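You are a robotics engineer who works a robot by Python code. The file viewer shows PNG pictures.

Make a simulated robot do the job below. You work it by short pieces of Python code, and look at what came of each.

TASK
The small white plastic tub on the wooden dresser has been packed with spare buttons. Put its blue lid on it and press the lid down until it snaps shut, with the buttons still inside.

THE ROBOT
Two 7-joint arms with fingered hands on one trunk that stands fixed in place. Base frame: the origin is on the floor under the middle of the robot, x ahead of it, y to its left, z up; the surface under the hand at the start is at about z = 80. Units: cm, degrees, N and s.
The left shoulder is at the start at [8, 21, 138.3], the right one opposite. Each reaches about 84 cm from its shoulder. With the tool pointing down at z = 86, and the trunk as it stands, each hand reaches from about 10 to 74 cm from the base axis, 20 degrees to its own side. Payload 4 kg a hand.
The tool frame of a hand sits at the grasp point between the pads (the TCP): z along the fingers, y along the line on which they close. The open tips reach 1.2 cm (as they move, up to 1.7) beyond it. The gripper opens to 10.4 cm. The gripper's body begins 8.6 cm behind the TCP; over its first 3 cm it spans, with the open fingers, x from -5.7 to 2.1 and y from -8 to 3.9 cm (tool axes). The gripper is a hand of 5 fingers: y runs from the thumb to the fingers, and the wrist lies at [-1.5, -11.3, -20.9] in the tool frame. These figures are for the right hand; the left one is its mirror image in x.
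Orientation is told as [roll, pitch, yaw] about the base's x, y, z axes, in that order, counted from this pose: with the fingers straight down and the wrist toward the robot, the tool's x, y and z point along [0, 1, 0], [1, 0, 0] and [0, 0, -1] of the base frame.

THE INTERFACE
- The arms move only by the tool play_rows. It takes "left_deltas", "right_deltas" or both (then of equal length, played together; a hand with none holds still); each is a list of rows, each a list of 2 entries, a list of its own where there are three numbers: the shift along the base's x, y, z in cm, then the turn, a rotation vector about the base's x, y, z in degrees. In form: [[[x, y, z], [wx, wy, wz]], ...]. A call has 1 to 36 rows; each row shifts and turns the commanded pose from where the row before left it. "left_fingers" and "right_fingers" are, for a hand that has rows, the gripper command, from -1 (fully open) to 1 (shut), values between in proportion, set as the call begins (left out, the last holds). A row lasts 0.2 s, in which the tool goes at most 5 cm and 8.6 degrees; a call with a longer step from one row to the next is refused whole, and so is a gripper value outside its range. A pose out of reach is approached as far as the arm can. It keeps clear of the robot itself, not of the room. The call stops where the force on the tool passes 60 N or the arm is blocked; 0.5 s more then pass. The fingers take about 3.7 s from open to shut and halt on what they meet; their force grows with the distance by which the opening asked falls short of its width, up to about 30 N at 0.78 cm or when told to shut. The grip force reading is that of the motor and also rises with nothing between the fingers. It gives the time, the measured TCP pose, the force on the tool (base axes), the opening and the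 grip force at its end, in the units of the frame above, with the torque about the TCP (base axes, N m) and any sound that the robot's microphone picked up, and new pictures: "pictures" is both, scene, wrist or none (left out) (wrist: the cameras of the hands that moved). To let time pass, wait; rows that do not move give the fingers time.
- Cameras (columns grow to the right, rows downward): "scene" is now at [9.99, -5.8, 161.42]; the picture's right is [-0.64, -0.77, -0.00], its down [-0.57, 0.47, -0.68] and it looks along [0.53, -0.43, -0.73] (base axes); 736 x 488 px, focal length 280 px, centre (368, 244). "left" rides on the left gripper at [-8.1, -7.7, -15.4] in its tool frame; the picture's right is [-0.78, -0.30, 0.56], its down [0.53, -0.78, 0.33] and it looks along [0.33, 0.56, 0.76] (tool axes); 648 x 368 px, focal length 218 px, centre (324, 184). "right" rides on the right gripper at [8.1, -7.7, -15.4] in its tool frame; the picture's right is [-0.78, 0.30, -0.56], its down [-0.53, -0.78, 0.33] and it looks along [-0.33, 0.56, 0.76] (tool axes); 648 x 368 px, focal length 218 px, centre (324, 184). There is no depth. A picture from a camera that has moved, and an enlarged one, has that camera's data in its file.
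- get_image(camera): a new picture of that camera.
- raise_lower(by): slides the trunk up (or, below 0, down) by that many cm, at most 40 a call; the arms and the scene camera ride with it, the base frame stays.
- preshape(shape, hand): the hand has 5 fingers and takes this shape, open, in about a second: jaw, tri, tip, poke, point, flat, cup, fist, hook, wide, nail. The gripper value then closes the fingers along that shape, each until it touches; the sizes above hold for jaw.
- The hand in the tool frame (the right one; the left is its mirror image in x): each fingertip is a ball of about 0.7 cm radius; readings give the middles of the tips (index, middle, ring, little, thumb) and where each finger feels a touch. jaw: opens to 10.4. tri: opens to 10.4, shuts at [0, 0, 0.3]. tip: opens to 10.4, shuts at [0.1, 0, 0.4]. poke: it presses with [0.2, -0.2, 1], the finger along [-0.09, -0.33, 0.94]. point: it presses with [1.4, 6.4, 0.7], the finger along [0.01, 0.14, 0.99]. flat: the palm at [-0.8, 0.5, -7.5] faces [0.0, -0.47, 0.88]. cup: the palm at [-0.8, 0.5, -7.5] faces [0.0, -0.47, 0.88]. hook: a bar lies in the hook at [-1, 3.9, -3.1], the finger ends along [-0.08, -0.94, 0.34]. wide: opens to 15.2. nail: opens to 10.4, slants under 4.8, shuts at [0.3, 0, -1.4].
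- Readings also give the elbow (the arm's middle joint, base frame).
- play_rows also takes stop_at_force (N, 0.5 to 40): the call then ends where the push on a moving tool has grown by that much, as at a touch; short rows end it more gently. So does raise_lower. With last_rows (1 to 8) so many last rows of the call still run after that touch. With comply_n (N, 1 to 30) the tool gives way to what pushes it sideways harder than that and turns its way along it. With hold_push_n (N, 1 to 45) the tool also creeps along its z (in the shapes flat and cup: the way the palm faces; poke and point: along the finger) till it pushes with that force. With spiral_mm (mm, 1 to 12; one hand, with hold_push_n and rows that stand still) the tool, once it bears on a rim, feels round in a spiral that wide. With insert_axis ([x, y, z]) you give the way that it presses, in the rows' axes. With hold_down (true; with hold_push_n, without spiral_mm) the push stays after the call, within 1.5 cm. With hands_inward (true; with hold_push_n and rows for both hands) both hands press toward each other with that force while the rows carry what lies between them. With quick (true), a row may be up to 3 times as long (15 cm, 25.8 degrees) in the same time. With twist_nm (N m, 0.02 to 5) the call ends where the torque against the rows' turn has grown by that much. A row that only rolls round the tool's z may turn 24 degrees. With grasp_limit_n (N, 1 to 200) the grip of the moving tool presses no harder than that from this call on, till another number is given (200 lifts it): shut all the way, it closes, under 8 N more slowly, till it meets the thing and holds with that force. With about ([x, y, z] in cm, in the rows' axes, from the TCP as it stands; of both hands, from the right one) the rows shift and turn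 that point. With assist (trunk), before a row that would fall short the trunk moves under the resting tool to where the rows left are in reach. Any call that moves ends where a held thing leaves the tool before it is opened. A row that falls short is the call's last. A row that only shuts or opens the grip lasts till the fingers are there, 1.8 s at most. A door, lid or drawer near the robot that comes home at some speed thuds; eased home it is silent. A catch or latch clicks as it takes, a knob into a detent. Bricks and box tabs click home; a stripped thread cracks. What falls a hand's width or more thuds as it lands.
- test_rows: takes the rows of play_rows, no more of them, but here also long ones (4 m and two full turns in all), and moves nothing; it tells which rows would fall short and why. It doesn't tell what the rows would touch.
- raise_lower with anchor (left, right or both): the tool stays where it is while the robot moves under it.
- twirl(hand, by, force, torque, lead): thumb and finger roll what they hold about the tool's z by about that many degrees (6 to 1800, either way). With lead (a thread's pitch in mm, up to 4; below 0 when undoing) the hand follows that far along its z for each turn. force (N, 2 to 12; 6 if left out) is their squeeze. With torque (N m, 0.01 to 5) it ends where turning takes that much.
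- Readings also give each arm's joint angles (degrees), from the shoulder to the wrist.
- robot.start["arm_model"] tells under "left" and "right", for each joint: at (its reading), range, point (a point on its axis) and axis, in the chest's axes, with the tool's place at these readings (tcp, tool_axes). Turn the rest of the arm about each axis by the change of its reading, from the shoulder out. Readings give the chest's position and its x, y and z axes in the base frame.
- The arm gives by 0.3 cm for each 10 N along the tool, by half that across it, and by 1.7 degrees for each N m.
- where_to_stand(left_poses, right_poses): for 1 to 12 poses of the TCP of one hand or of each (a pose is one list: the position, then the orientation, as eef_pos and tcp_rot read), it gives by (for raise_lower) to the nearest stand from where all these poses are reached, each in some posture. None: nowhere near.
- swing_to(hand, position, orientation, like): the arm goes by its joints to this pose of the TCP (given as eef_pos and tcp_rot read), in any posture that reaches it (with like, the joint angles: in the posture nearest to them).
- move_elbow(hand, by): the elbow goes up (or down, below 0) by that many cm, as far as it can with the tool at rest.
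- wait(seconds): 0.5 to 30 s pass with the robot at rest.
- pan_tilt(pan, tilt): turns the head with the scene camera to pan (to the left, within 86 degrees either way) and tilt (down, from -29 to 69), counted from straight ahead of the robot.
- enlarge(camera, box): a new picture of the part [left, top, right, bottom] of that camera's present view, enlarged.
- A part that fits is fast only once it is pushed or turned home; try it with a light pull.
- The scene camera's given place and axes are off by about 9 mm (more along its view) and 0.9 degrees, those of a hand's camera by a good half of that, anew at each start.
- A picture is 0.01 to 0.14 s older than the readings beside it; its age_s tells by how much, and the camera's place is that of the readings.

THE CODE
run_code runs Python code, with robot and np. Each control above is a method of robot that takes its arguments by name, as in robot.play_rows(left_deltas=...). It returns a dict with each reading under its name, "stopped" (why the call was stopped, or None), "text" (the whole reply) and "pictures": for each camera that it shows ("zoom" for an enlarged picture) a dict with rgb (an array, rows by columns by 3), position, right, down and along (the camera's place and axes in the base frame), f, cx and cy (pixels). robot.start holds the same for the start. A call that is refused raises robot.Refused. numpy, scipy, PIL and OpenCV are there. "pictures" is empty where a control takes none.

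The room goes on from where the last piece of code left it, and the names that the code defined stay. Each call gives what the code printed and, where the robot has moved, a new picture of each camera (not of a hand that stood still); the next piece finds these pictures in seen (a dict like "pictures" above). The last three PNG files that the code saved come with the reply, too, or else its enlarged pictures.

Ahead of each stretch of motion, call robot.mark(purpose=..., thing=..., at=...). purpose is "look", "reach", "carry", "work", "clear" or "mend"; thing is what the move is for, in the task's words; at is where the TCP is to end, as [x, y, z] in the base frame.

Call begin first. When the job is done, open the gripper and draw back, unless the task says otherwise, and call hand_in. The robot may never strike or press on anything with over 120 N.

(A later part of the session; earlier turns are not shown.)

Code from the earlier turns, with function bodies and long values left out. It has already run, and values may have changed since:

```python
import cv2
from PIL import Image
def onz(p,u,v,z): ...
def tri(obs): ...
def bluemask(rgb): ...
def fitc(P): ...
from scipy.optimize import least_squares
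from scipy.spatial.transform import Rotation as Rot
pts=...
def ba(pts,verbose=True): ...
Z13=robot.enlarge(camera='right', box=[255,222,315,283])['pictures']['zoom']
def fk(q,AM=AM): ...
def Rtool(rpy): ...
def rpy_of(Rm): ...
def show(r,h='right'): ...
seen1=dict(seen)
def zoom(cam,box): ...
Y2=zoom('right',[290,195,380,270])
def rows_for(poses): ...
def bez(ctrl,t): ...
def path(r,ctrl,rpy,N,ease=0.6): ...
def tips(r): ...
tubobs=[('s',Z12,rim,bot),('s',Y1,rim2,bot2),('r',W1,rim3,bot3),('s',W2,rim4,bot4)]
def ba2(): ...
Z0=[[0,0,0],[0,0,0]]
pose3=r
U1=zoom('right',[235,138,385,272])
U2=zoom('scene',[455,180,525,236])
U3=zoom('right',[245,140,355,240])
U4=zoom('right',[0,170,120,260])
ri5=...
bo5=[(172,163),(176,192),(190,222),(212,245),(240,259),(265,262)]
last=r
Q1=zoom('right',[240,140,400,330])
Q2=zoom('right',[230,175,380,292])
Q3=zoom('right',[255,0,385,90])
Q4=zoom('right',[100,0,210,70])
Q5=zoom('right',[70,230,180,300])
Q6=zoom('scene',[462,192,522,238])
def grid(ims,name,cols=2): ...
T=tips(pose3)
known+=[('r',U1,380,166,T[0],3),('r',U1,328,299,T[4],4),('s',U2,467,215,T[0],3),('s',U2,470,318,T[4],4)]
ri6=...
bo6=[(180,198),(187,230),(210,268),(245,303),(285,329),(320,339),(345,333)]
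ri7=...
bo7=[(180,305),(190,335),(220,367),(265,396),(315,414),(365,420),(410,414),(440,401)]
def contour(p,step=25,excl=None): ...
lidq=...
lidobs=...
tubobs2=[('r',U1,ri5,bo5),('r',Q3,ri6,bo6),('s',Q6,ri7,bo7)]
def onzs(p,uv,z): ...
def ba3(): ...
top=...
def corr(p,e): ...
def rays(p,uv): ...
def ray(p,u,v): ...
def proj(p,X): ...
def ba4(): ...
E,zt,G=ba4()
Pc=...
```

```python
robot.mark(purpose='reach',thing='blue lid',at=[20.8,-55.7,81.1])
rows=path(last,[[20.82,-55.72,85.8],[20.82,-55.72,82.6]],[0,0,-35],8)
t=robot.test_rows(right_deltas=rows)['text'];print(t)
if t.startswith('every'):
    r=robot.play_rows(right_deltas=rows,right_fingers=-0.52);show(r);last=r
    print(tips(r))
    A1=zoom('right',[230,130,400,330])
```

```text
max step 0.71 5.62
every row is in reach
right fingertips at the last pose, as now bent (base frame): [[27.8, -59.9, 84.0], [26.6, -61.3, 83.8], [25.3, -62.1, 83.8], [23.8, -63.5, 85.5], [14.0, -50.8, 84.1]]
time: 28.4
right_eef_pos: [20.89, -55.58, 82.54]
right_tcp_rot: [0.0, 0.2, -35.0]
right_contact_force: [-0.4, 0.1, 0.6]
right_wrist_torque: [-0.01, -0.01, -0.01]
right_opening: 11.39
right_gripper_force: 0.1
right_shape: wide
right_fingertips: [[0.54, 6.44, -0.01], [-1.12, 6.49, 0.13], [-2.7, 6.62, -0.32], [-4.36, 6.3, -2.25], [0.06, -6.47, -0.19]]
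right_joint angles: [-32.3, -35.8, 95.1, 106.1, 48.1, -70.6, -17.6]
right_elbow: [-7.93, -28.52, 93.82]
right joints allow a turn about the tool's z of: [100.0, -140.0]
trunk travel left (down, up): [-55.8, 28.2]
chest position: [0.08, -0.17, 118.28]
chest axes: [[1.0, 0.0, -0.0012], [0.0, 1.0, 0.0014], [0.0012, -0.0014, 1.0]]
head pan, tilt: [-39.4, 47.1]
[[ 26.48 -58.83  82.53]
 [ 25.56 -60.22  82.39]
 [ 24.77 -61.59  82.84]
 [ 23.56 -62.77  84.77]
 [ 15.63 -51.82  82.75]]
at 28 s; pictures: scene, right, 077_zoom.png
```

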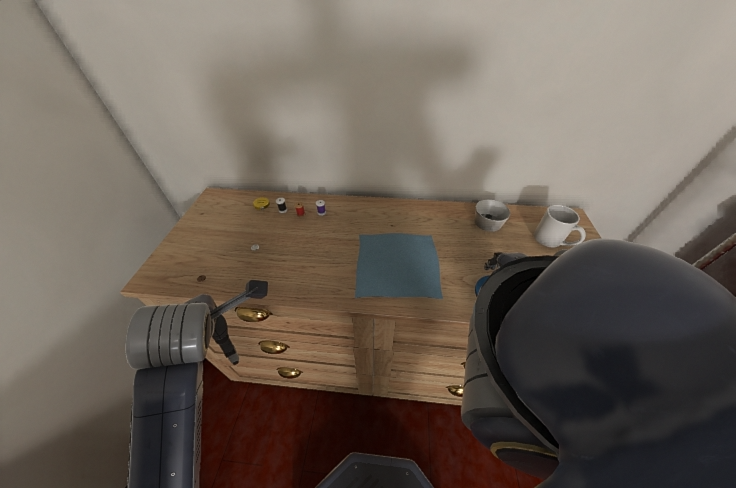

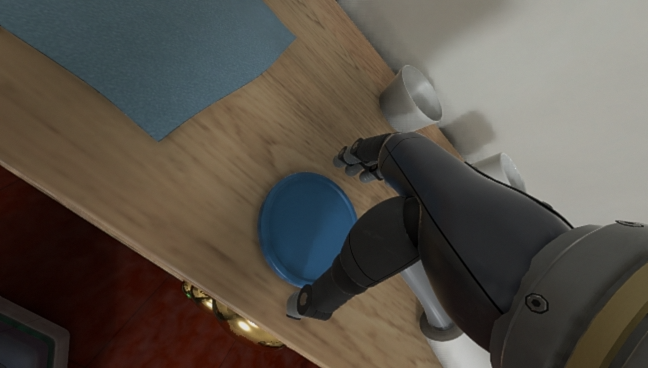

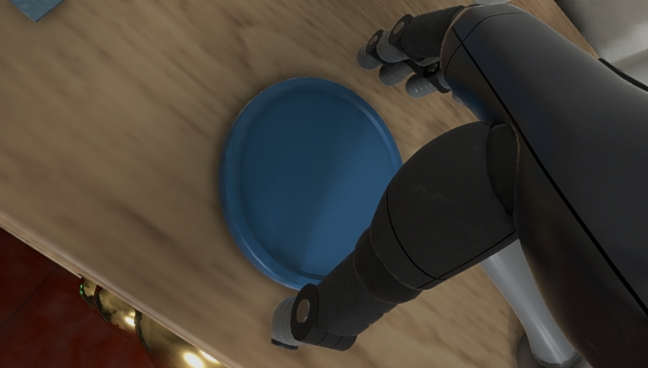

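```python
A2=zoom('right',[235,160,385,300]);pose5=last
la=np.array([(219,175),(224,145),(240,112),(265,88),(300,76),(335,82),(365,101),(388,130),(401,160),(221,205),(232,236),(253,265),(278,283),(296,290)])
def fitlid(p,uv,z0,H):
    s=least_squares(lambda x:np.min([np.linalg.norm(onzs(p,uv,z0+H*t)[:,:2]-x[:2],axis=1) for t in (0,.5,1)],0)-x[2],np.r_[onzs(p,uv,z0).mean(0)[:2],5.2]);return s.x,np.std(s.fun)
print(fitlid(corr(A1,E['r']),la,zt,0.65),fitlid(corr(Q2,E['r']),lidq,zt,0.65))
print(proj(corr(A1,E['r']),tips(last)))
print(onz(corr(seen['right'],E['r']),160,141,zt+.1),onz(corr(seen['right'],E['r']),296,38,zt+.1))
im=np.clip(A2['rgb'].astype(float)*1.8,0,255).astype(np.uint8)
Image.fromarray(cv2.resize(im,None,fx=2,fy=2,interpolation=cv2.INTER_CUBIC)).save('a.png')
```

```text
(array([ 20.67, -55.99,   5.16]), np.float64(0.034202395172313604)) (array([ 20.63, -56.  ,   5.21]), np.float64(0.04512360834049306))
[[366.58  55.17]
 [387.86  72.66]
 [414.35  83.55]
 [460.77  92.11]
 [287.73 320.04]]
[ 28.12 -44.79  80.27] [ 44.38 -58.79  80.27]
at 28 s; pictures: a.png
```

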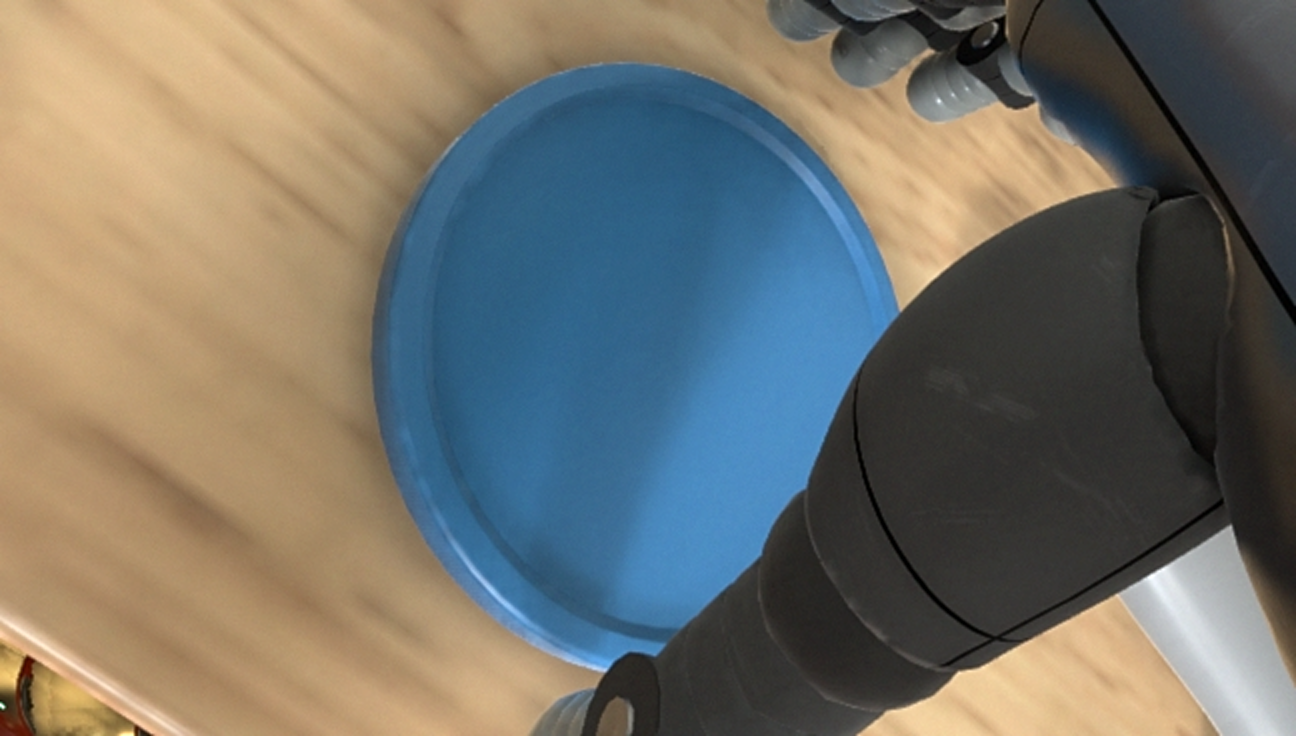

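```python
xt=Rtool([0,0,-35])[:,0]
Rg=Rot.from_rotvec(np.radians(-1.1)*xt).as_matrix()@Rtool([0,0,-35]);print(rpy_of(Rg))
rows=path(last,[[20.8,-55.8,81.9],[20.8,-55.8,81.4]],rpy_of(Rg),3,ease=0)+[[[0,0,-0.12],[0,0,0]]]*8
r=robot.play_rows(right_deltas=rows,stop_at_force=2);show(r);last=r;print(tips(r))
A3=zoom('right',[230,130,400,330])
```

```text
[  0.   -1.1 -35. ]
max step 0.43 0.43
time: 31.2
right_eef_pos: [20.7, -55.96, 80.69]
right_tcp_rot: [-0.2, -1.2, -34.9]
right_contact_force: [0.1, 0.1, 0.2]
right_wrist_torque: [0.0, 0.04, 0.0]
right_opening: 11.53
right_gripper_force: 0.0
right_shape: wide
right_fingertips: [[0.54, 6.44, -0.01], [-1.14, 6.37, 0.0], [-2.7, 6.62, -0.32], [-4.36, 6.3, -2.25], [0.05, -6.61, -0.16]]
right_joint angles: [-29.0, -33.5, 92.2, 103.9, 47.6, -66.8, -21.4]
right_elbow: [-7.35, -27.06, 93.19]
right joints allow a turn about the tool's z of: [110.0, -170.0]
trunk travel left (down, up): [-55.8, 28.2]
chest position: [0.08, -0.16, 118.28]
chest axes: [[1.0, 0.0, -0.0012], [0.0, 1.0, 0.0012], [0.0012, -0.0012, 1.0]]
head pan, tilt: [-39.4, 47.1]
stopped in row 11 (right hand): the force on the tool changed by as much as was asked; the commanded pose now lies on the row's line, as far along as the tool got
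[[ 26.29 -59.2   80.83]
 [ 25.27 -60.54  80.83]
 [ 24.58 -61.96  81.16]
 [ 23.34 -63.11  83.09]
 [ 15.31 -52.14  80.71]]
at 31 s; pictures: scene, right, 081_zoom.png
```

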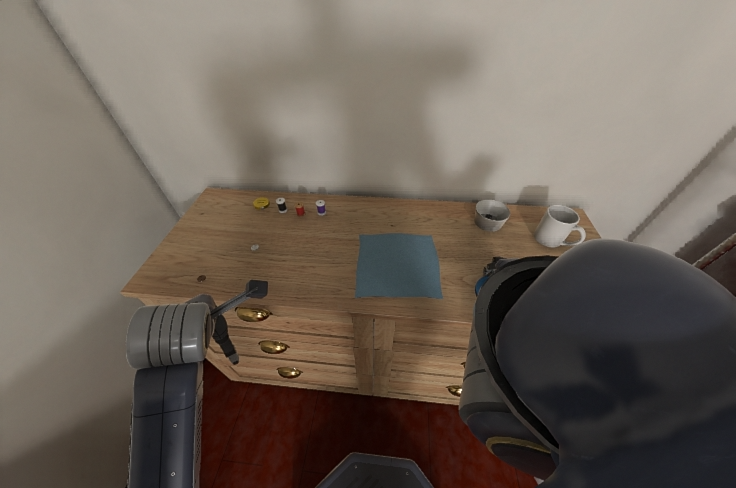

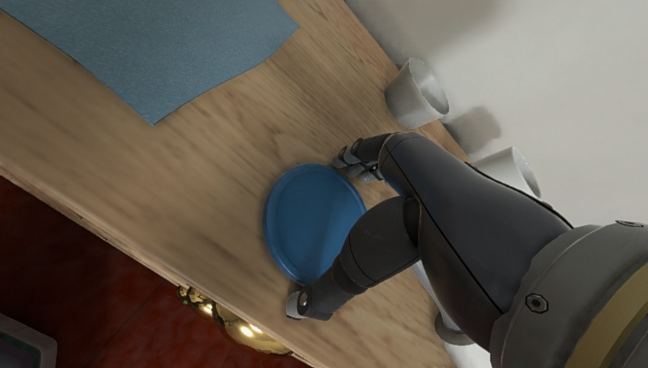

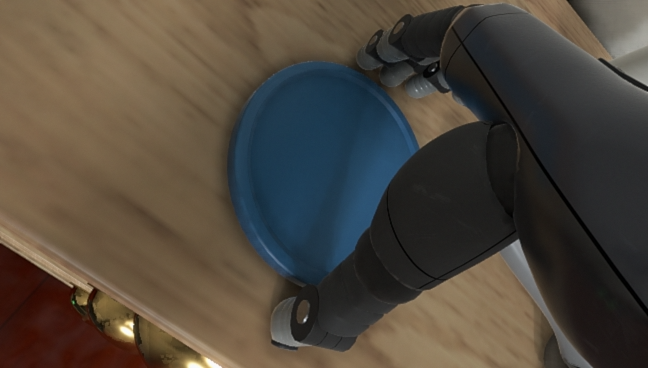

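```python
r=robot.play_rows(right_deltas=[[[0.04,0.05,0.12],[0,0,0]]]*2+[Z0]*5,right_fingers=1,grasp_limit_n=10,hold_push_n=2);show(r);last=r;print(tips(r))
A4=zoom('right',[230,130,400,330]);pose6=r
```

```text
time: 33.1
right_eef_pos: [20.79, -55.89, 81.1]
right_tcp_rot: [-0.1, -1.5, -34.9]
right_contact_force: [0.9, -1.5, 4.0]
right_mean force: [0.2, -0.25, 2.86]
right_wrist_torque: [0.03, 0.07, -0.03]
right_opening: 10.05
right_gripper_force: 10.5
right_shape: wide
right_fingertips: [[0.65, 5.48, 0.42], [-1.16, 5.51, 0.42], [-2.68, 4.93, 0.01], [-4.17, 5.7, -1.88], [-0.03, -5.95, 0.17]]
right_touch: [[0.61, 5.01, 0.18], [-1.04, 5.23, 0.53], -, -, [-0.04, -5.39, -0.01]]
right_joint angles: [-28.7, -33.4, 92.2, 104.6, 47.6, -67.1, -21.1]
right_elbow: [-7.56, -27.08, 93.35]
right joints allow a turn about the tool's z of: [110.0, -170.0]
trunk travel left (down, up): [-55.8, 28.2]
chest position: [0.07, -0.13, 118.28]
chest axes: [[1.0, 0.0, -0.0011], [0.0, 1.0, 0.001], [0.0011, -0.001, 1.0]]
head pan, tilt: [-39.4, 47.1]
[[ 25.66 -58.5   80.82]
 [ 24.65 -60.    80.83]
 [ 23.3  -60.91  81.22]
 [ 23.04 -62.54  83.14]
 [ 15.9  -52.51  80.77]]
at 33 s; pictures: scene, right, 084_zoom.png
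```

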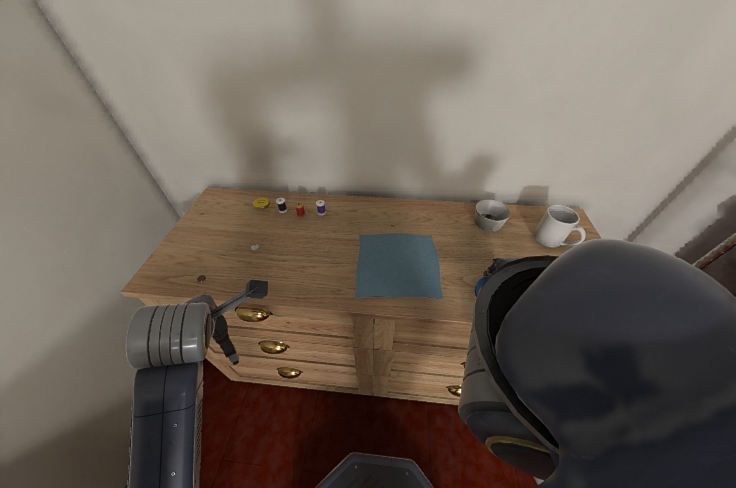

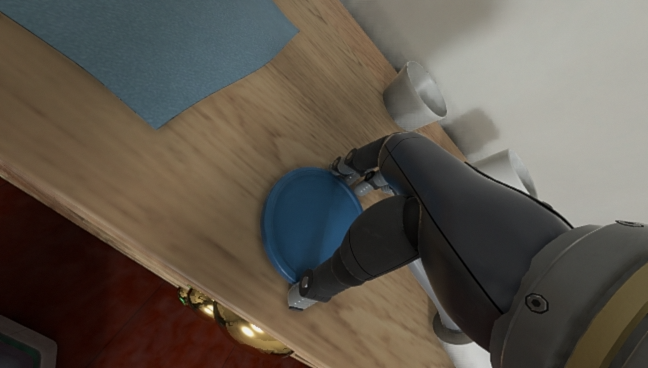

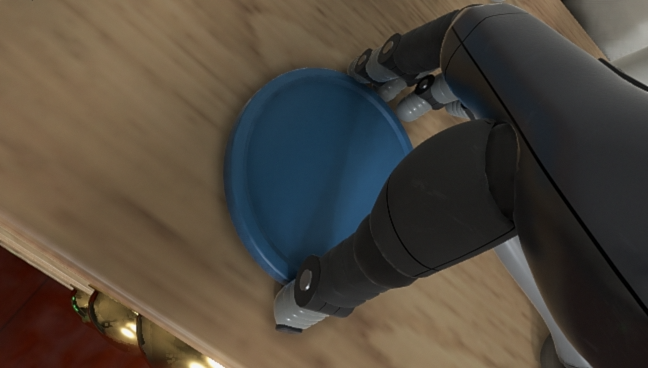

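```python
BOX=[245,155,385,305]
B0ref=zoom('right',BOX)
robot.mark(purpose='carry',thing='blue lid',at=[37.7,-76.7,86.0])
r=robot.play_rows(right_deltas=[[[0,0,d],[0,0,0]] for d in (0.4,0.8,1.1,1.2,1.0)]);show(r);last=r;print(tips(r))
B1=zoom('right',BOX)
def br(p,k=1.6): return np.clip(p['rgb'].astype(float)*k,0,255).astype(np.uint8)
grid([br(B0ref),br(B1)],'a.png')
```

```text
time: 34.6
right_eef_pos: [20.73, -55.75, 85.52]
right_tcp_rot: [0.0, -1.3, -34.8]
right_contact_force: [-0.3, 0.3, -0.2]
right_wrist_torque: [-0.01, -0.01, 0.02]
right_opening: 9.93
right_gripper_force: 10.1
right_shape: wide
right_fingertips: [[0.58, 5.49, 0.35], [-1.16, 5.51, 0.42], [-2.68, 4.93, 0.01], [-4.17, 5.7, -1.88], [-0.03, -5.95, 0.17]]
right_touch: [[0.59, 5.05, 0.33], [-0.97, 4.99, 0.41], -, -, [0.12, -5.38, 0.16]]
right_joint angles: [-33.1, -38.5, 98.0, 109.1, 51.0, -72.6, -15.6]
right_elbow: [-8.47, -28.99, 94.92]
right joints allow a turn about the tool's z of: [90.0, -130.0]
trunk travel left (down, up): [-55.8, 28.2]
chest position: [0.07, -0.16, 118.28]
chest axes: [[1.0, 0.0, -0.0011], [0.0, 1.0, 0.0013], [0.0011, -0.0013, 1.0]]
head pan, tilt: [-39.4, 47.1]
[[ 25.57 -58.41  85.29]
 [ 24.6  -59.85  85.23]
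 [ 23.25 -60.76  85.62]
 [ 22.99 -62.4   87.53]
 [ 15.83 -52.38  85.22]]
at 35 s; pictures: scene, right, a.png
```

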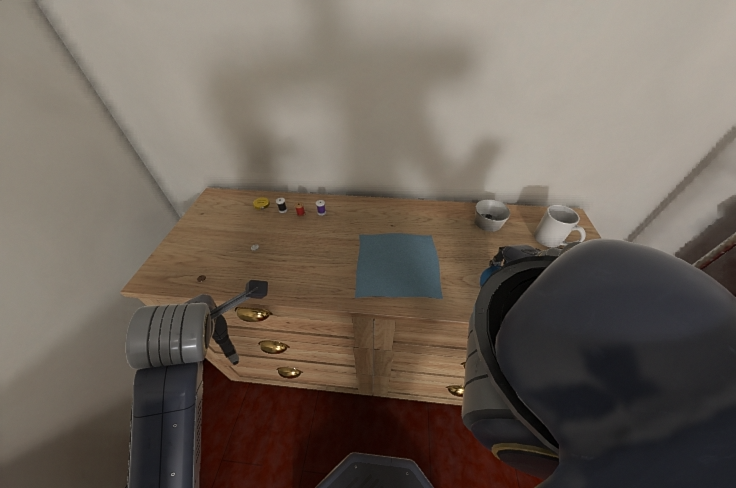

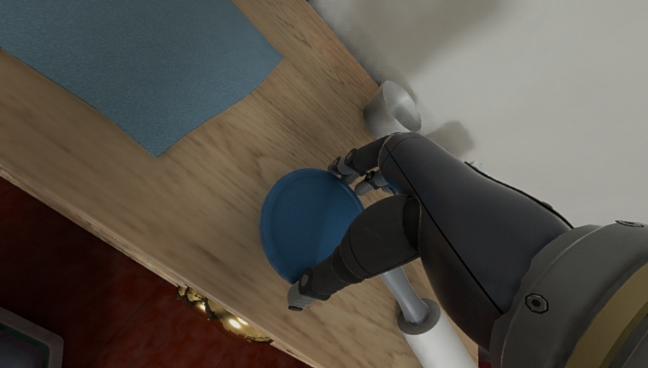

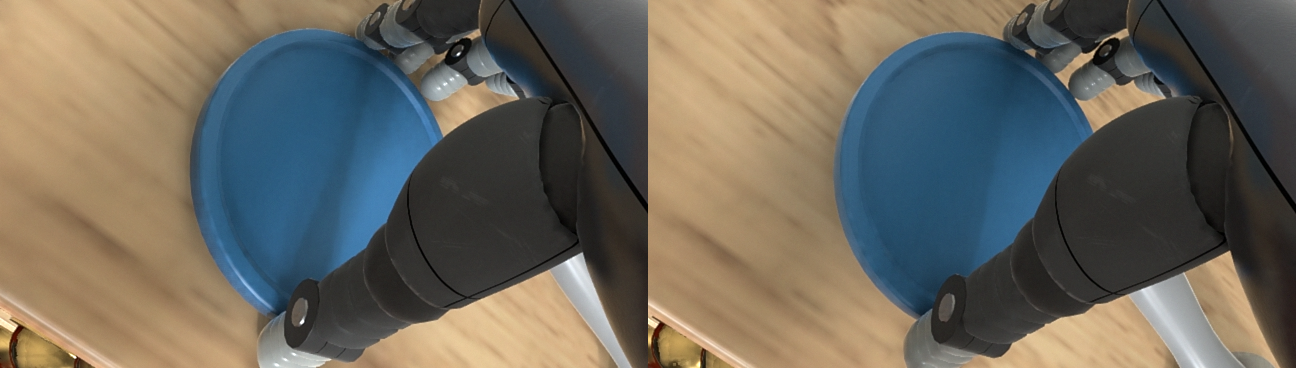

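```python
pose7=last
def edgepts(p,step=6,thr=0):
    rgb=cv2.GaussianBlur(p['rgb'].astype(np.float32),(0,0),0.8)
    d=(rgb[...,2]-rgb[...,0])
    m=((d>10)&(rgb[...,2]>rgb[...,1]+4)).astype(np.uint8)
    m=cv2.morphologyEx(m,cv2.MORPH_OPEN,np.ones((3,3),np.uint8))
    c=max(cv2.findContours(m,cv2.RETR_EXTERNAL,cv2.CHAIN_APPROX_NONE)[0],key=cv2.contourArea)[:,0,:].astype(float)
    cen=c.mean(0);out=[]
    from scipy.ndimage import map_coordinates
    for q in c[::step]:
        nn=(q-cen)/np.linalg.norm(q-cen);ts=np.arange(-5,7,0.25)
        v=map_coordinates(d,[q[1]+ts*nn[1],q[0]+ts*nn[0]],order=1)
        if v[-1]<-20 and v[-8]<-20:
            mid=(v[0:6].mean()+v[-6:].mean())/2;i=np.argmax(v<mid)
            out.append(q+nn*ts[i]+0.5)
    return np.array(out)
def lidres(p,uv,c,nrm,Rr,H):
    d=rays(p,uv);o=p['position'];best=[]
    for t in (0,.5,1):
        cc=c+nrm*H*t;P=o+d*(((cc-o)@nrm)/(d@nrm))[:,None];best.append(np.linalg.norm(P-cc,axis=1))
    return np.min(best,0)-Rr
e0=edgepts(B0ref);e1=edgepts(B1);print(len(e0),len(e1))
ims=[]
for p,e in((B0ref,e0),(B1,e1)):
    im=br(p).copy()
    for u,v in e: cv2.circle(im,(int(u),int(v)),1,(255,0,0),-1)
    ims.append(im)
grid(ims,'a.png')
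print(fitlid(corr(B0ref,E['r']),e0,80.1,0.7))
def nv(a,b): v=np.array([np.tan(np.radians(a)),np.tan(np.radians(b)),1]);return v/np.linalg.norm(v)
for p,e,ps in((B0ref,e0,pose6),(B1,e1,pose7)):
    Pc=corr(p,E['r']);T=tips(ps);zc=T[[0,1,4,4],2].mean()-0.7;Rt=Rtool(ps['right_tcp_rot']);xt=Rt[:,0];yt=Rt[:,1]
    def f(x): 
        nn=nv(x[3],x[4])
        return np.r_[lidres(Pc,e,x[:3],nn,5.17,0.7)/0.05,(x[2]-zc)/0.05,(nn[:2]@yt[:2])/0.01]
    s=least_squares(f,np.r_[20.6,-56,zc,0,0]);nn=nv(*s.x[3:]);print(s.x,np.std(s.fun)*.05,'tool c',Rt.T@(s.x[:3]-ps['right_eef_pos']),'tilt to x',np.degrees(nn@xt))
```

```text
61 68
(array([ 20.4 , -55.7 ,   5.14]), np.float64(0.019030800064196683))
[ 20.39 -55.73  80.07  -0.24  -0.47] 0.018469742578027595 tool c [-0.1  -0.45  1.02] tilt to x -0.6244845454446435
[ 20.45 -55.67  84.51   2.25   3.14] 0.015029169620786258 tool c [-0.09 -0.3   1.  ] tilt to x 3.85623533883644
at 35 s; pictures: a.png
```

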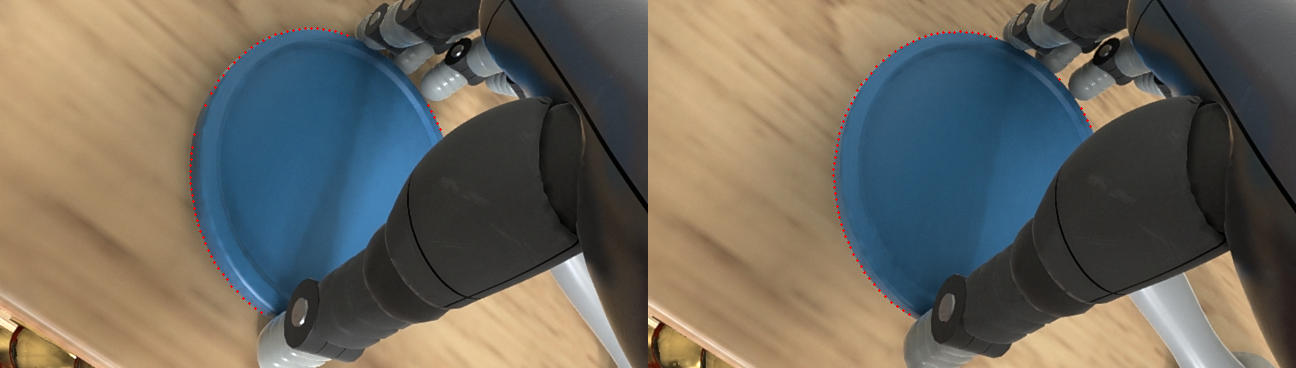

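```python
tubc=np.array([37.37,-76.65,85.25])
c_tool=np.array([-0.1,-0.3,1.0]);n_tool=Rtool(pose7['right_tcp_rot']).T@nv(2.25,3.14)
def level(n_tool,yaw):
    R0=Rtool([0,0,yaw]);a=R0@n_tool;ax=np.cross(a,[0,0,1]);return Rot.from_rotvec(ax/np.linalg.norm(ax)*np.arccos(a[2])).as_matrix()@R0
Rp=level(n_tool,-55);tg=tubc+[0,0,2.0]-Rp@c_tool;print(rpy_of(Rp),tg)
robot.mark(purpose='carry',thing='blue lid',at=[float(tg[0]),float(tg[1]),86.0])
rows=path(last,[[21.5,-56.7,90],[35.5,-74.2,91.5],tg],rpy_of(Rp),16,ease=0.8)
t=robot.test_rows(right_deltas=rows)['text'];print(t)
if t.startswith('every'):
    r=robot.play_rows(right_deltas=rows);show(r);last=r;pose8=r;print(tips(r))
    C1=zoom('right',BOX);C2=zoom('scene',[460,185,526,235])
    Image.fromarray(br(C1)).save('a.png');Image.fromarray(br(C2,1.3)).save('b.png')
```

```text
[  3.86  -1.35 -55.05] [ 37.55 -76.86  88.26]
max step 3.23 1.79
every row is in reach
right fingertips at the last pose, as now bent (base frame): [[41.2, -81.1, 87.9], [39.8, -82.0, 87.8], [38.2, -82.5, 88.1], [37.2, -84.1, 89.9], [34.2, -72.0, 87.9]]
time: 38.2
right_eef_pos: [37.69, -76.87, 88.25]
right_tcp_rot: [3.7, -1.1, -55.1]
right_contact_force: [0.4, 0.2, -0.9]
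right_wrist_torque: [-0.02, -0.02, 0.01]
right_opening: 9.62
right_gripper_force: 10.0
right_shape: wide
right_fingertips: [[0.6, 5.61, 0.4], [-0.96, 5.64, 0.46], [-2.78, 5.13, 0.06], [-4.17, 5.7, -1.88], [0.02, -5.99, 0.18]]
right_touch: [[0.59, 5.14, 0.15], [-0.95, 5.16, 0.44], -, -, [0.1, -5.37, -0.02]]
right_joint angles: [-91.1, -65.9, 119.6, 50.2, 50.3, -56.5, 10.2]
right_elbow: [6.98, -48.18, 105.04]
right joints allow a turn about the tool's z of: [50.0, -30.0]
trunk travel left (down, up): [-55.8, 28.2]
chest position: [0.35, -0.3, 118.32]
chest axes: [[1.0, 0.0, -0.0019], [0.0, 1.0, 0.0021], [0.0019, -0.0021, 1.0]]
head pan, tilt: [-39.4, 47.1]
[[ 41.42 -81.12  88.  ]
 [ 40.16 -82.03  87.84]
 [ 38.36 -82.67  88.11]
 [ 37.42 -83.97  89.97]
 [ 34.29 -71.94  87.96]]
at 38 s; pictures: scene, right, a.png, b.png
```

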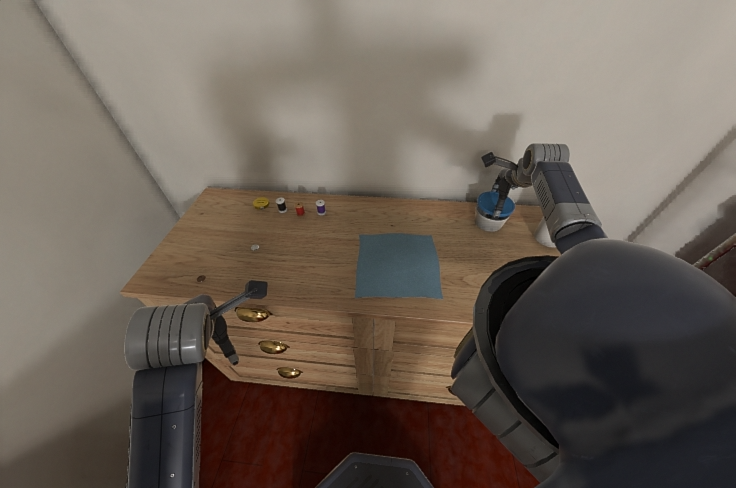

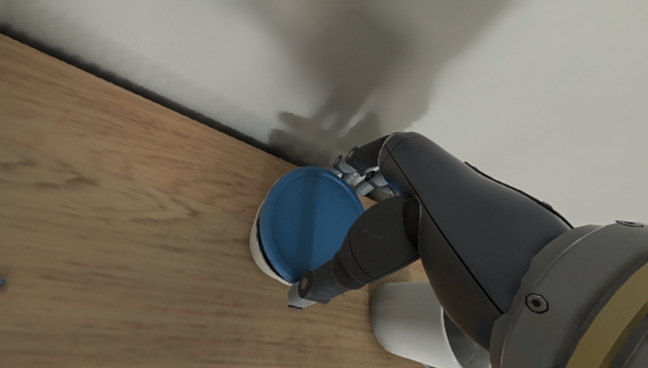

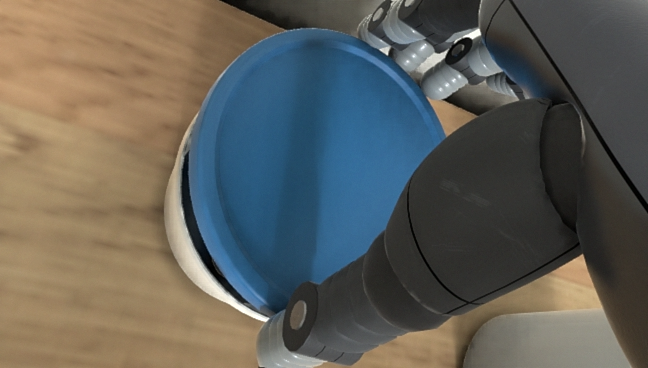

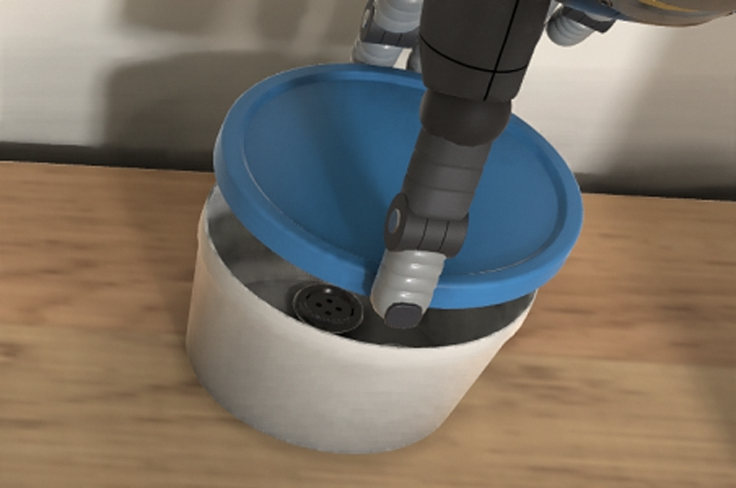

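```python
from scipy.ndimage import map_coordinates
def edgepts2(p,step=6,excl=()):
    rgb=cv2.GaussianBlur(p['rgb'].astype(np.float32),(0,0),0.8)
    d=(rgb[...,2]-rgb[...,0])
    m=((d>14)&(rgb[...,2]>rgb[...,1]+6)).astype(np.uint8)
    m=cv2.morphologyEx(m,cv2.MORPH_OPEN,np.ones((5,5),np.uint8))
    cs=[c[:,0,:].astype(float) for c in cv2.findContours(m,cv2.RETR_EXTERNAL,cv2.CHAIN_APPROX_NONE)[0] if cv2.contourArea(c)>5000]
    c=np.vstack(cs);hull=cv2.convexHull(c.astype(np.float32));cen=(c.max(0)+c.min(0))/2;out=[]
    for q in c[::step]:
        if cv2.pointPolygonTest(hull,(float(q[0]),float(q[1])),True)>1.5: continue
        if any(a<=q[0]<=c2 and b<=q[1]<=d2 for a,b,c2,d2 in excl): continue
        nn=(q-cen)/np.linalg.norm(q-cen);ts=np.arange(-6,7,0.25)
        v=map_coordinates(d,[q[1]+ts*nn[1],q[0]+ts*nn[0]],order=1)
        mid=(v[0:6].mean()+v[-6:].mean())/2;i=np.argmax(v<mid)
        out.append(q+nn*ts[i]+0.5)
    return np.array(out)
eh=edgepts2(C1,excl=[(262,135,648,368),(355,30,400,70)]);es=edgepts2(C2,excl=[(410,50,520,125),(360,270,440,330)])
ims=[]
for p,e in((C1,eh),(C2,es)):
    im=br(p,1.3).copy()
    for u,v in e: cv2.circle(im,(int(u),int(v)),1,(255,0,0),-1)
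    ims.append(im)
Ph=corr(C1,E['r']);Ps=corr(C2,E['s'])
def f(x): 
    nn=nv(x[3],x[4]);return np.r_[lidres(Ph,eh,x[:3],nn,x[5],x[6]),lidres(Ps,es,x[:3]+x[7:10],nn,x[5],x[6]),x[7:10]*0.5]/0.05
s=least_squares(f,np.r_[37.4,-76.6,87.3,0,0,5.17,0.7,0,0,0]);print(s.x,np.std(s.fun)*.05,np.sqrt(np.diag(np.linalg.inv(s.jac.T@s.jac))))
lidfit=s.x
for im,P in zip(ims,(Ph,Ps)):
    for a in np.radians(np.arange(0,360,6)):
        for rr,z in((4.85,zt+G[2]),(4.06,zt)):
            u,v=proj(P,[37.37+rr*np.cos(a),-76.65+rr*np.sin(a),z]);cv2.circle(im,(int(u),int(v)),1,(0,255,0),-1)
grid(ims,'a.png')
C3=zoom('right',[240,195,320,295]);Image.fromarray(cv2.resize(br(C3,1.3),None,fx=2,fy=2,interpolation=cv2.INTER_CUBIC)).save('b.png')
```

```text
[ 37.51 -76.99  86.91  -1.76  -1.54   5.2    0.84  -0.04  -0.04   0.04] 0.013817691533238474 [0.01 0.03 0.05 0.16 0.36 0.01 0.07 0.04 0.08 0.05]
at 38 s; pictures: a.png, b.png
```

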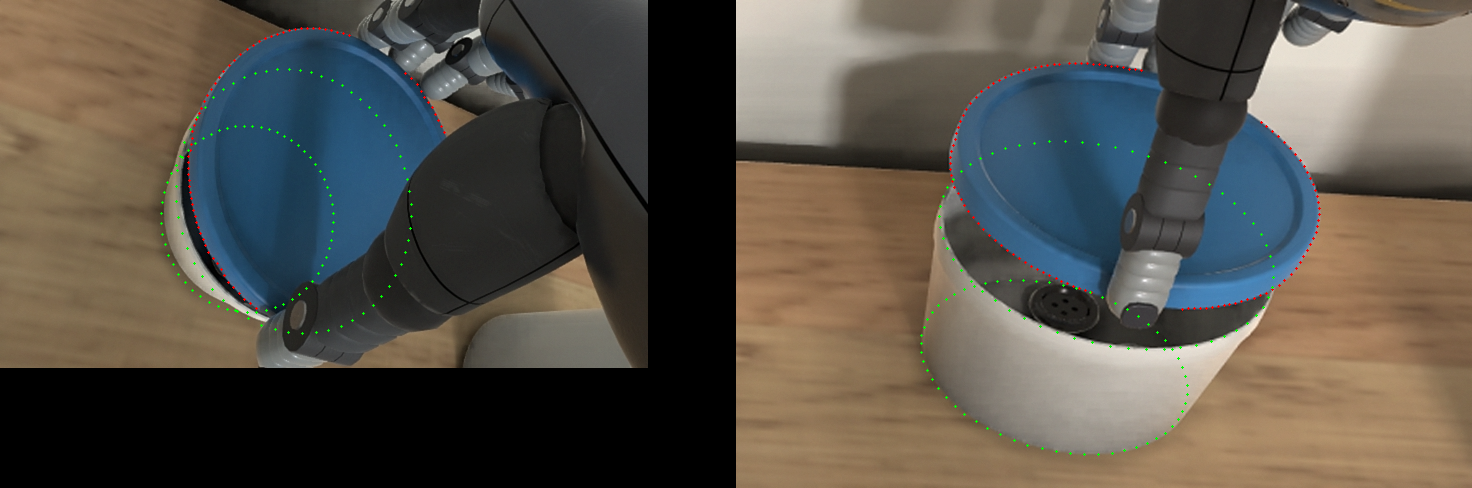

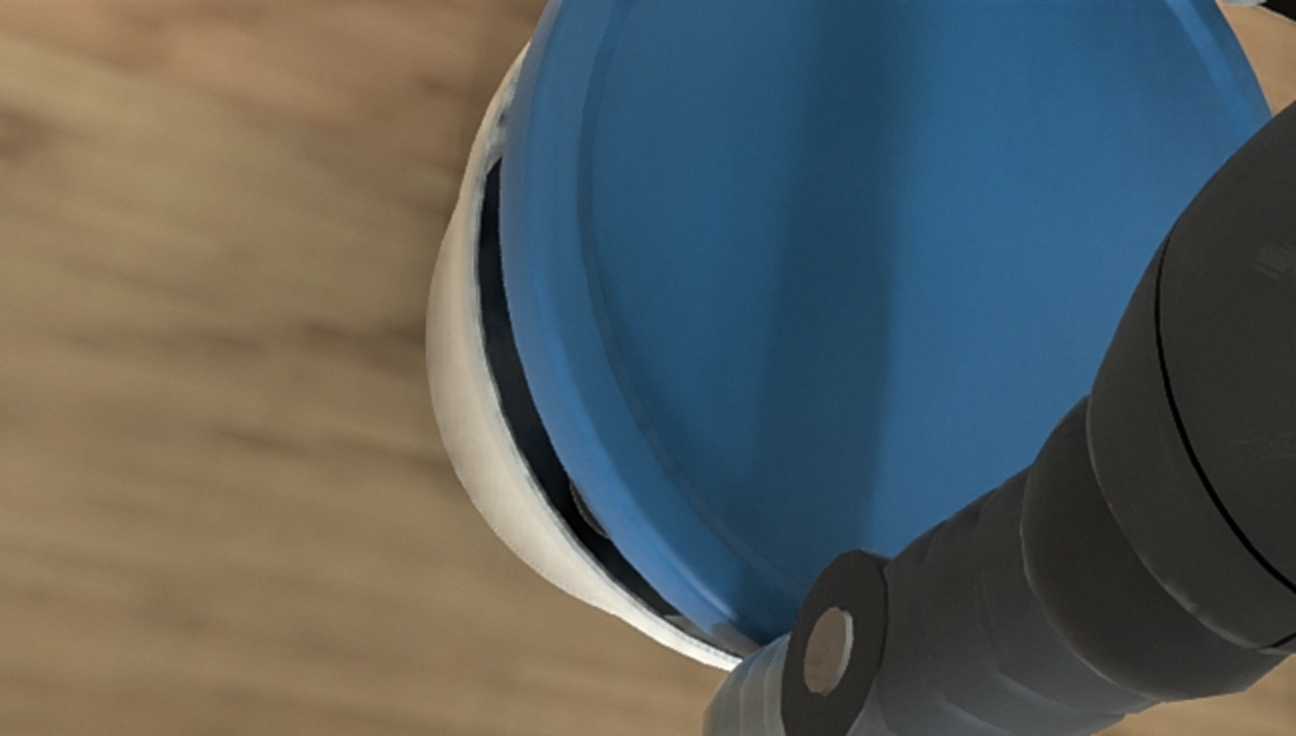

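```python
rimc=np.array([(515,70),(490,130),(474,210),(474,300),(488,385),(520,465),(565,535),(620,595),(680,637),(730,660)])/2
Pc=corr(C3,E['r']);P=onzs(Pc,rimc,zt+G[2]);d=P[:,:2]-[37.39,-76.62]
print([(int(np.degrees(np.arctan2(b,a))),round(float(np.hypot(a,b)-4.81),2)) for a,b in d])
T=tips(pose8);zc=T[[0,1,4,4],2].mean()-0.75
for w in (0.03,0.1):
    def f(x): 
        nn=nv(x[3],x[4]);return np.r_[lidres(Ph,eh,x[:3],nn,x[5],x[6])/0.1,lidres(Ps,es,x[:3]+x[7:10],nn,x[5]+x[10],x[6])/0.1,x[7:10]/0.1,x[10]/0.05,(x[2]-zc)/w]
    s=least_squares(f,np.r_[37.4,-76.6,87.3,0,0,5.17,0.7,0,0,0,0]);print(s.x,s.cost)
```

```text
[(32, 0.04), (41, -0.01), (52, -0.07), (64, -0.12), (76, -0.13), (87, -0.16), (98, -0.19), (109, -0.19), (119, -0.2), (127, -0.21)]
[ 37.51 -76.85  87.18  -1.93  -1.1    5.14   0.75  -0.11   0.    -0.03
   0.05] 3.484007829328093
[ 37.51 -76.89  87.1   -1.88  -1.24   5.15   0.78  -0.09  -0.01  -0.01
   0.04] 3.0498428941720404
at 38 s; pictures: none, as the robot has not moved
```

```python
R8=Rtool(pose8['right_tcp_rot']);p8=np.array(pose8['right_eef_pos'])
c_tool=R8.T@(np.array([37.51,-76.86,87.17])-p8);n_tool=R8.T@nv(-1.8,-1.15)
Rp=level(n_tool,-55);tg=np.array([37.43,-76.69,85.75])-Rp@c_tool;print(c_tool,rpy_of(Rp),tg)
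robot.mark(purpose='carry',thing='blue lid',at=[float(tg[0]),float(tg[1]),86.0])
rows=path(last,[tg+[0,0,0.5],tg],rpy_of(Rp),4,ease=0.3)
r=robot.play_rows(right_deltas=rows);last=r;print(r['right_eef_pos'],r['right_tcp_rot'],r['right_contact_force'])
err=tg-np.array(r['right_eef_pos']);err[2]=0;print(err)
rows=[[[float(err[0]/2),float(err[1]/2),-0.15],[0,0,0]]]*2+[[[0,0,-0.12],[0,0,0]]]*10
r=robot.play_rows(right_deltas=rows,stop_at_force=4);show(r);last=r;pose9=r;print(tips(r))
D1=zoom('right',BOX);D2=zoom('scene',[460,185,526,235])
Image.fromarray(br(D1)).save('a.png');Image.fromarray(br(D2,1.3)).save('b.png')
```

```text
[-0.21 -0.13  1.07] [  1.57  -1.01 -55.01] [ 37.64 -76.68  86.82]
max step 0.44 0.59
[37.46, -76.67, 86.7] [1.7, -0.9, -55.0] [0.0, -0.3, -0.7]
[ 0.18 -0.01  0.  ]
time: 41.7
right_eef_pos: [37.7, -76.75, 86.09]
right_tcp_rot: [1.6, -1.2, -55.0]
right_contact_force: [0.1, -0.1, 1.3]
right_wrist_torque: [-0.02, -0.02, 0.02]
right_opening: 9.57
right_gripper_force: 10.0
right_shape: wide
right_fingertips: [[0.6, 5.61, 0.4], [-1.08, 5.54, 0.38], [-2.68, 5.13, -0.03], [-4.17, 5.7, -1.88], [0.01, -6.04, -0.02]]
right_touch: [[0.64, 4.96, 0.17], [-0.97, 5.05, 0.4], -, -, [-0.06, -5.34, 0.02]]
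right_joint angles: [-91.7, -64.4, 117.5, 49.6, 47.7, -54.2, 11.5]
right_elbow: [6.83, -47.72, 104.53]
right joints allow a turn about the tool's z of: [50.0, -30.0]
trunk travel left (down, up): [-55.8, 28.2]
chest position: [0.33, -0.26, 118.32]
chest axes: [[1.0, 0.0, -0.0017], [0.0, 1.0, 0.0017], [0.0017, -0.0017, 1.0]]
head pan, tilt: [-39.4, 47.1]
stopped in row 9 (right hand): the force on the tool changed by as much as was asked; the commanded pose now lies on the row's line, as far along as the tool got
[[ 41.42 -81.    85.82]
 [ 40.01 -81.91  85.8 ]
 [ 38.45 -82.49  86.15]
 [ 37.49 -83.81  87.97]
 [ 34.24 -71.8   85.98]]
at 42 s; pictures: scene, right, a.png, b.png
```

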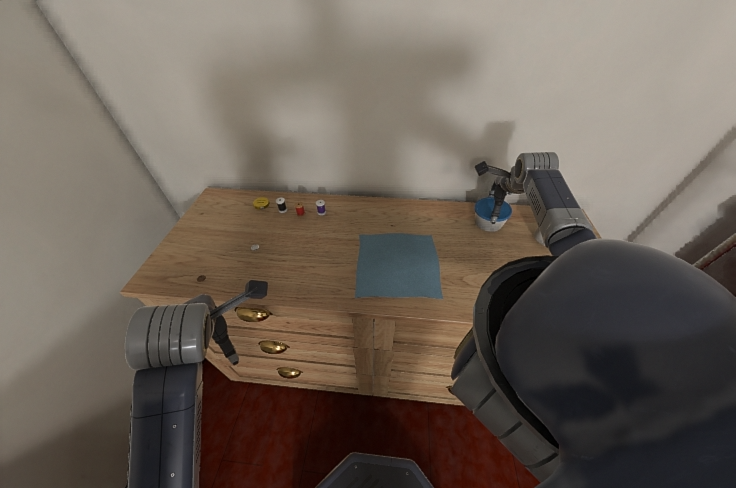

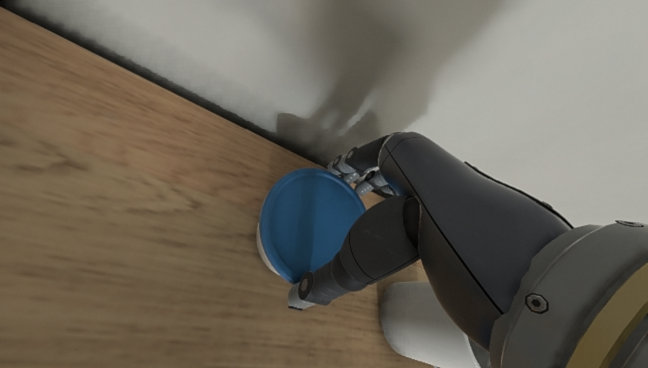

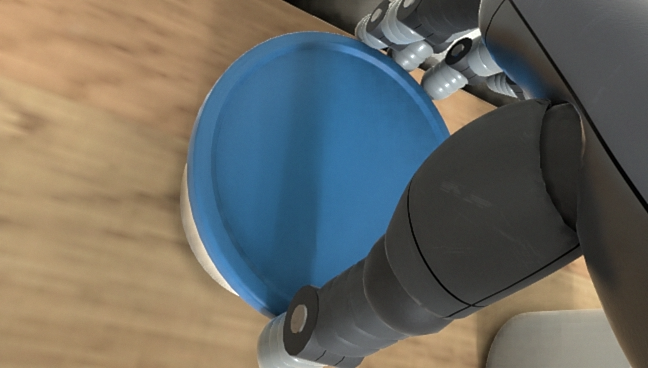

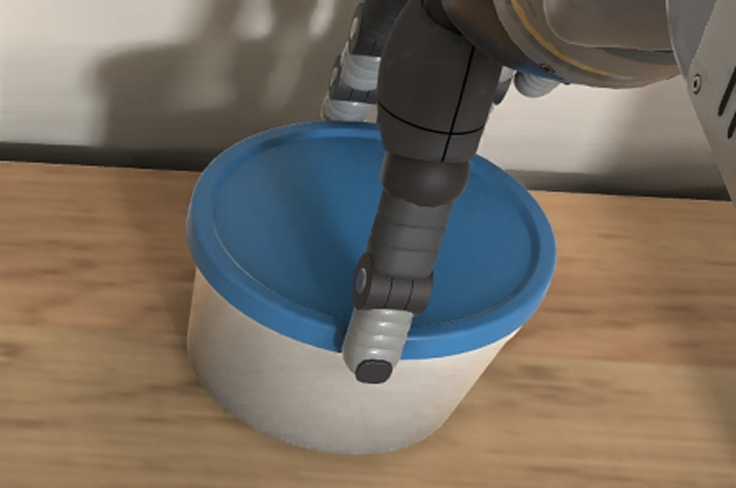

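```python
def fitboth(ph,eh,ps,es,zc=None,w=0.1):
    Ph=corr(ph,E['r']) if ph else None;Ps=corr(ps,E['s'])
    def f(x): 
        nn=nv(x[3],x[4])
        return np.r_[lidres(Ph,eh,x[:3],nn,5.15,0.77)/0.1 if ph else [],lidres(Ps,es,x[:3]+[-0.1,0,-0.02],nn,5.19,0.77)/0.1,[] if zc is None else (x[2]-zc)/w]
    s=least_squares(f,np.r_[37.4,-76.6,85,0,0]);return s.x,s.cost
eh2=edgepts2(D1,excl=[(262,135,648,368),(355,30,400,70)]);es2=edgepts2(D2,excl=[(372,100,485,165),(335,320,410,380)])
print(fitboth(C1,eh,C2,es),fitboth(D1,eh2,D2,es2),fitboth(D1,eh2,D2,es2,85.1,0.05))
```

```text
(array([ 37.51, -76.88,  87.13,  -1.91,  -1.19]), np.float64(2.164147354714233)) (array([ 37.42, -76.44,  85.29,   3.  ,   1.71]), np.float64(17.634993527480813)) (array([ 37.44, -76.48,  85.25,   3.  ,   1.77]), np.float64(23.113228462543255))
at 42 s; pictures: none, as the robot has not moved
```

```python
def fitboth(ph,eh,ps,es,zc=None,w=0.1):
    Ph=corr(ph,E['r']) if ph else None;Ps=corr(ps,E['s'])
    def f(x): 
        nn=nv(x[3],x[4])
        return np.r_[lidres(Ph,eh,x[:3],nn,5.15,0.77)/0.1 if ph else [],lidres(Ps,es,x[:3]+[-0.1,0,-0.02],nn,5.19,0.77)/0.1,[] if zc is None else (x[2]-zc)/w]
    s=least_squares(f,np.r_[37.4,-76.6,85,0,0],loss='cauchy',f_scale=0.3);return s.x,round(s.cost,2)
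print(fitboth(C1,eh,C2,es),fitboth(D1,eh2,D2,es2),fitboth(None,None,D2,es2,85.1,0.02))
ims=[]
for p,e,k in((D1,eh2,'r'),(D2,es2,'s')):
    im=br(p,1.3).copy();P=corr(p,E[k])
    for u,v in e: cv2.circle(im,(int(u),int(v)),1,(255,0,0),-1)
    for a in np.radians(np.arange(0,360,6)):
        for rr,z in((4.85,zt+G[2]),(4.06,zt)):
            u,v=proj(P,[37.37+rr*np.cos(a),-76.65+rr*np.sin(a),z]);cv2.circle(im,(int(u),int(v)),1,(0,255,0),-1)
    ims.append(im)
grid(ims,'a.png')
```

```text
(array([ 37.51, -76.88,  87.13,  -1.92,  -1.15]), np.float64(1.4)) (array([ 37.45, -76.48,  85.26,   3.06,   2.03]), np.float64(6.25)) (array([ 37.54, -76.68,  85.1 ,   2.96,   2.28]), np.float64(0.76))
at 42 s; pictures: a.png
```

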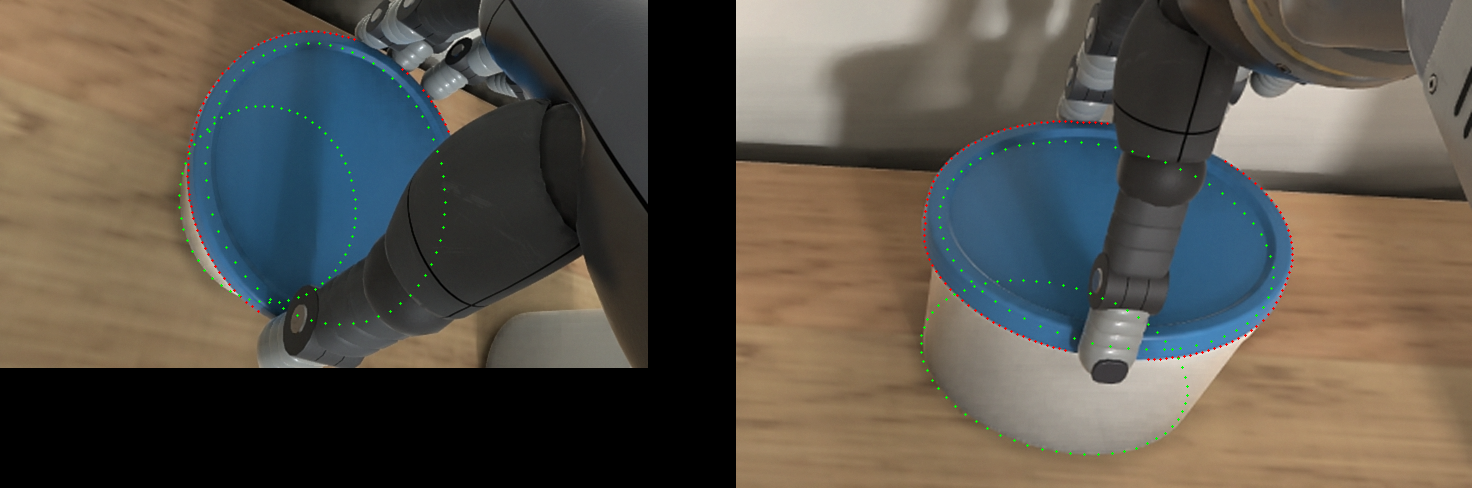

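```python
robot.mark(purpose='work',thing='blue lid',at=[37.6,-76.8,85.7])
R9=Rtool(last['right_tcp_rot']);xt=R9[:,0];yt=R9[:,1]
w=-np.cross([0,0,1],xt);w=w/np.linalg.norm(w)   # turns the normal from +x back toward upright
print(np.cross(w,[0,0,1])@xt)
row=[[float(-0.05*xt[0]),float(-0.05*xt[1]),0],[float(a) for a in w*1.0]]
r=robot.play_rows(right_deltas=[row,row]+[Z0]*5,hold_push_n=9);show(r);last=r;pose10=r;print(tips(r))
F1=zoom('right',BOX);F2=zoom('scene',[460,185,526,235])
Image.fromarray(br(F1)).save('a.png');Image.fromarray(br(F2,1.3)).save('b.png')
eh3=edgepts2(F1,excl=[(262,135,648,368),(355,30,400,70)]);es3=edgepts2(F2,excl=[(365,100,495,175),(330,320,415,385)])
print(fitboth(F1,eh3,F2,es3),fitboth(None,None,F2,es3,85.0,0.02))
```

```text
-0.9996102860713632
time: 43.6
right_eef_pos: [37.78, -76.65, 85.92]
right_tcp_rot: [3.6, -1.4, -55.1]
right_contact_force: [0.7, 0.5, 9.7]
right_mean force: [0.24, 1.0, 7.92]
right_wrist_torque: [0.02, 0.01, 0.0]
right_opening: 9.94
right_gripper_force: 10.0
right_shape: wide
right_fingertips: [[0.57, 5.52, 0.4], [-1.08, 5.54, 0.38], [-2.68, 5.13, -0.03], [-4.17, 5.7, -1.88], [0.04, -6.09, 0.05]]
right_touch: [[0.6, 4.96, 0.18], [-0.98, 4.92, 0.42], -, -, [0.18, -5.46, -0.17]]
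right_joint angles: [-91.6, -64.2, 118.5, 48.3, 50.0, -53.1, 9.5]
right_elbow: [7.0, -47.61, 104.49]
right joints allow a turn about the tool's z of: [50.0, -30.0]
trunk travel left (down, up): [-55.8, 28.2]
chest position: [0.18, -0.12, 118.29]
chest axes: [[1.0, 0.0, -0.0012], [0.0, 1.0, 0.0005], [0.0012, -0.0005, 1.0]]
head pan, tilt: [-39.4, 47.1]
[[ 41.43 -80.84  85.69]
 [ 40.09 -81.8   85.61]
 [ 38.52 -82.39  85.91]
 [ 37.51 -83.74  87.67]
 [ 34.33 -71.63  85.72]]
(array([ 37.5 , -76.58,  85.14,   2.72,   2.43]), np.float64(3.5)) (array([ 37.56, -76.77,  85.  ,   2.67,   2.69]), np.float64(0.91))
at 44 s; pictures: scene, right, a.png, b.png
```

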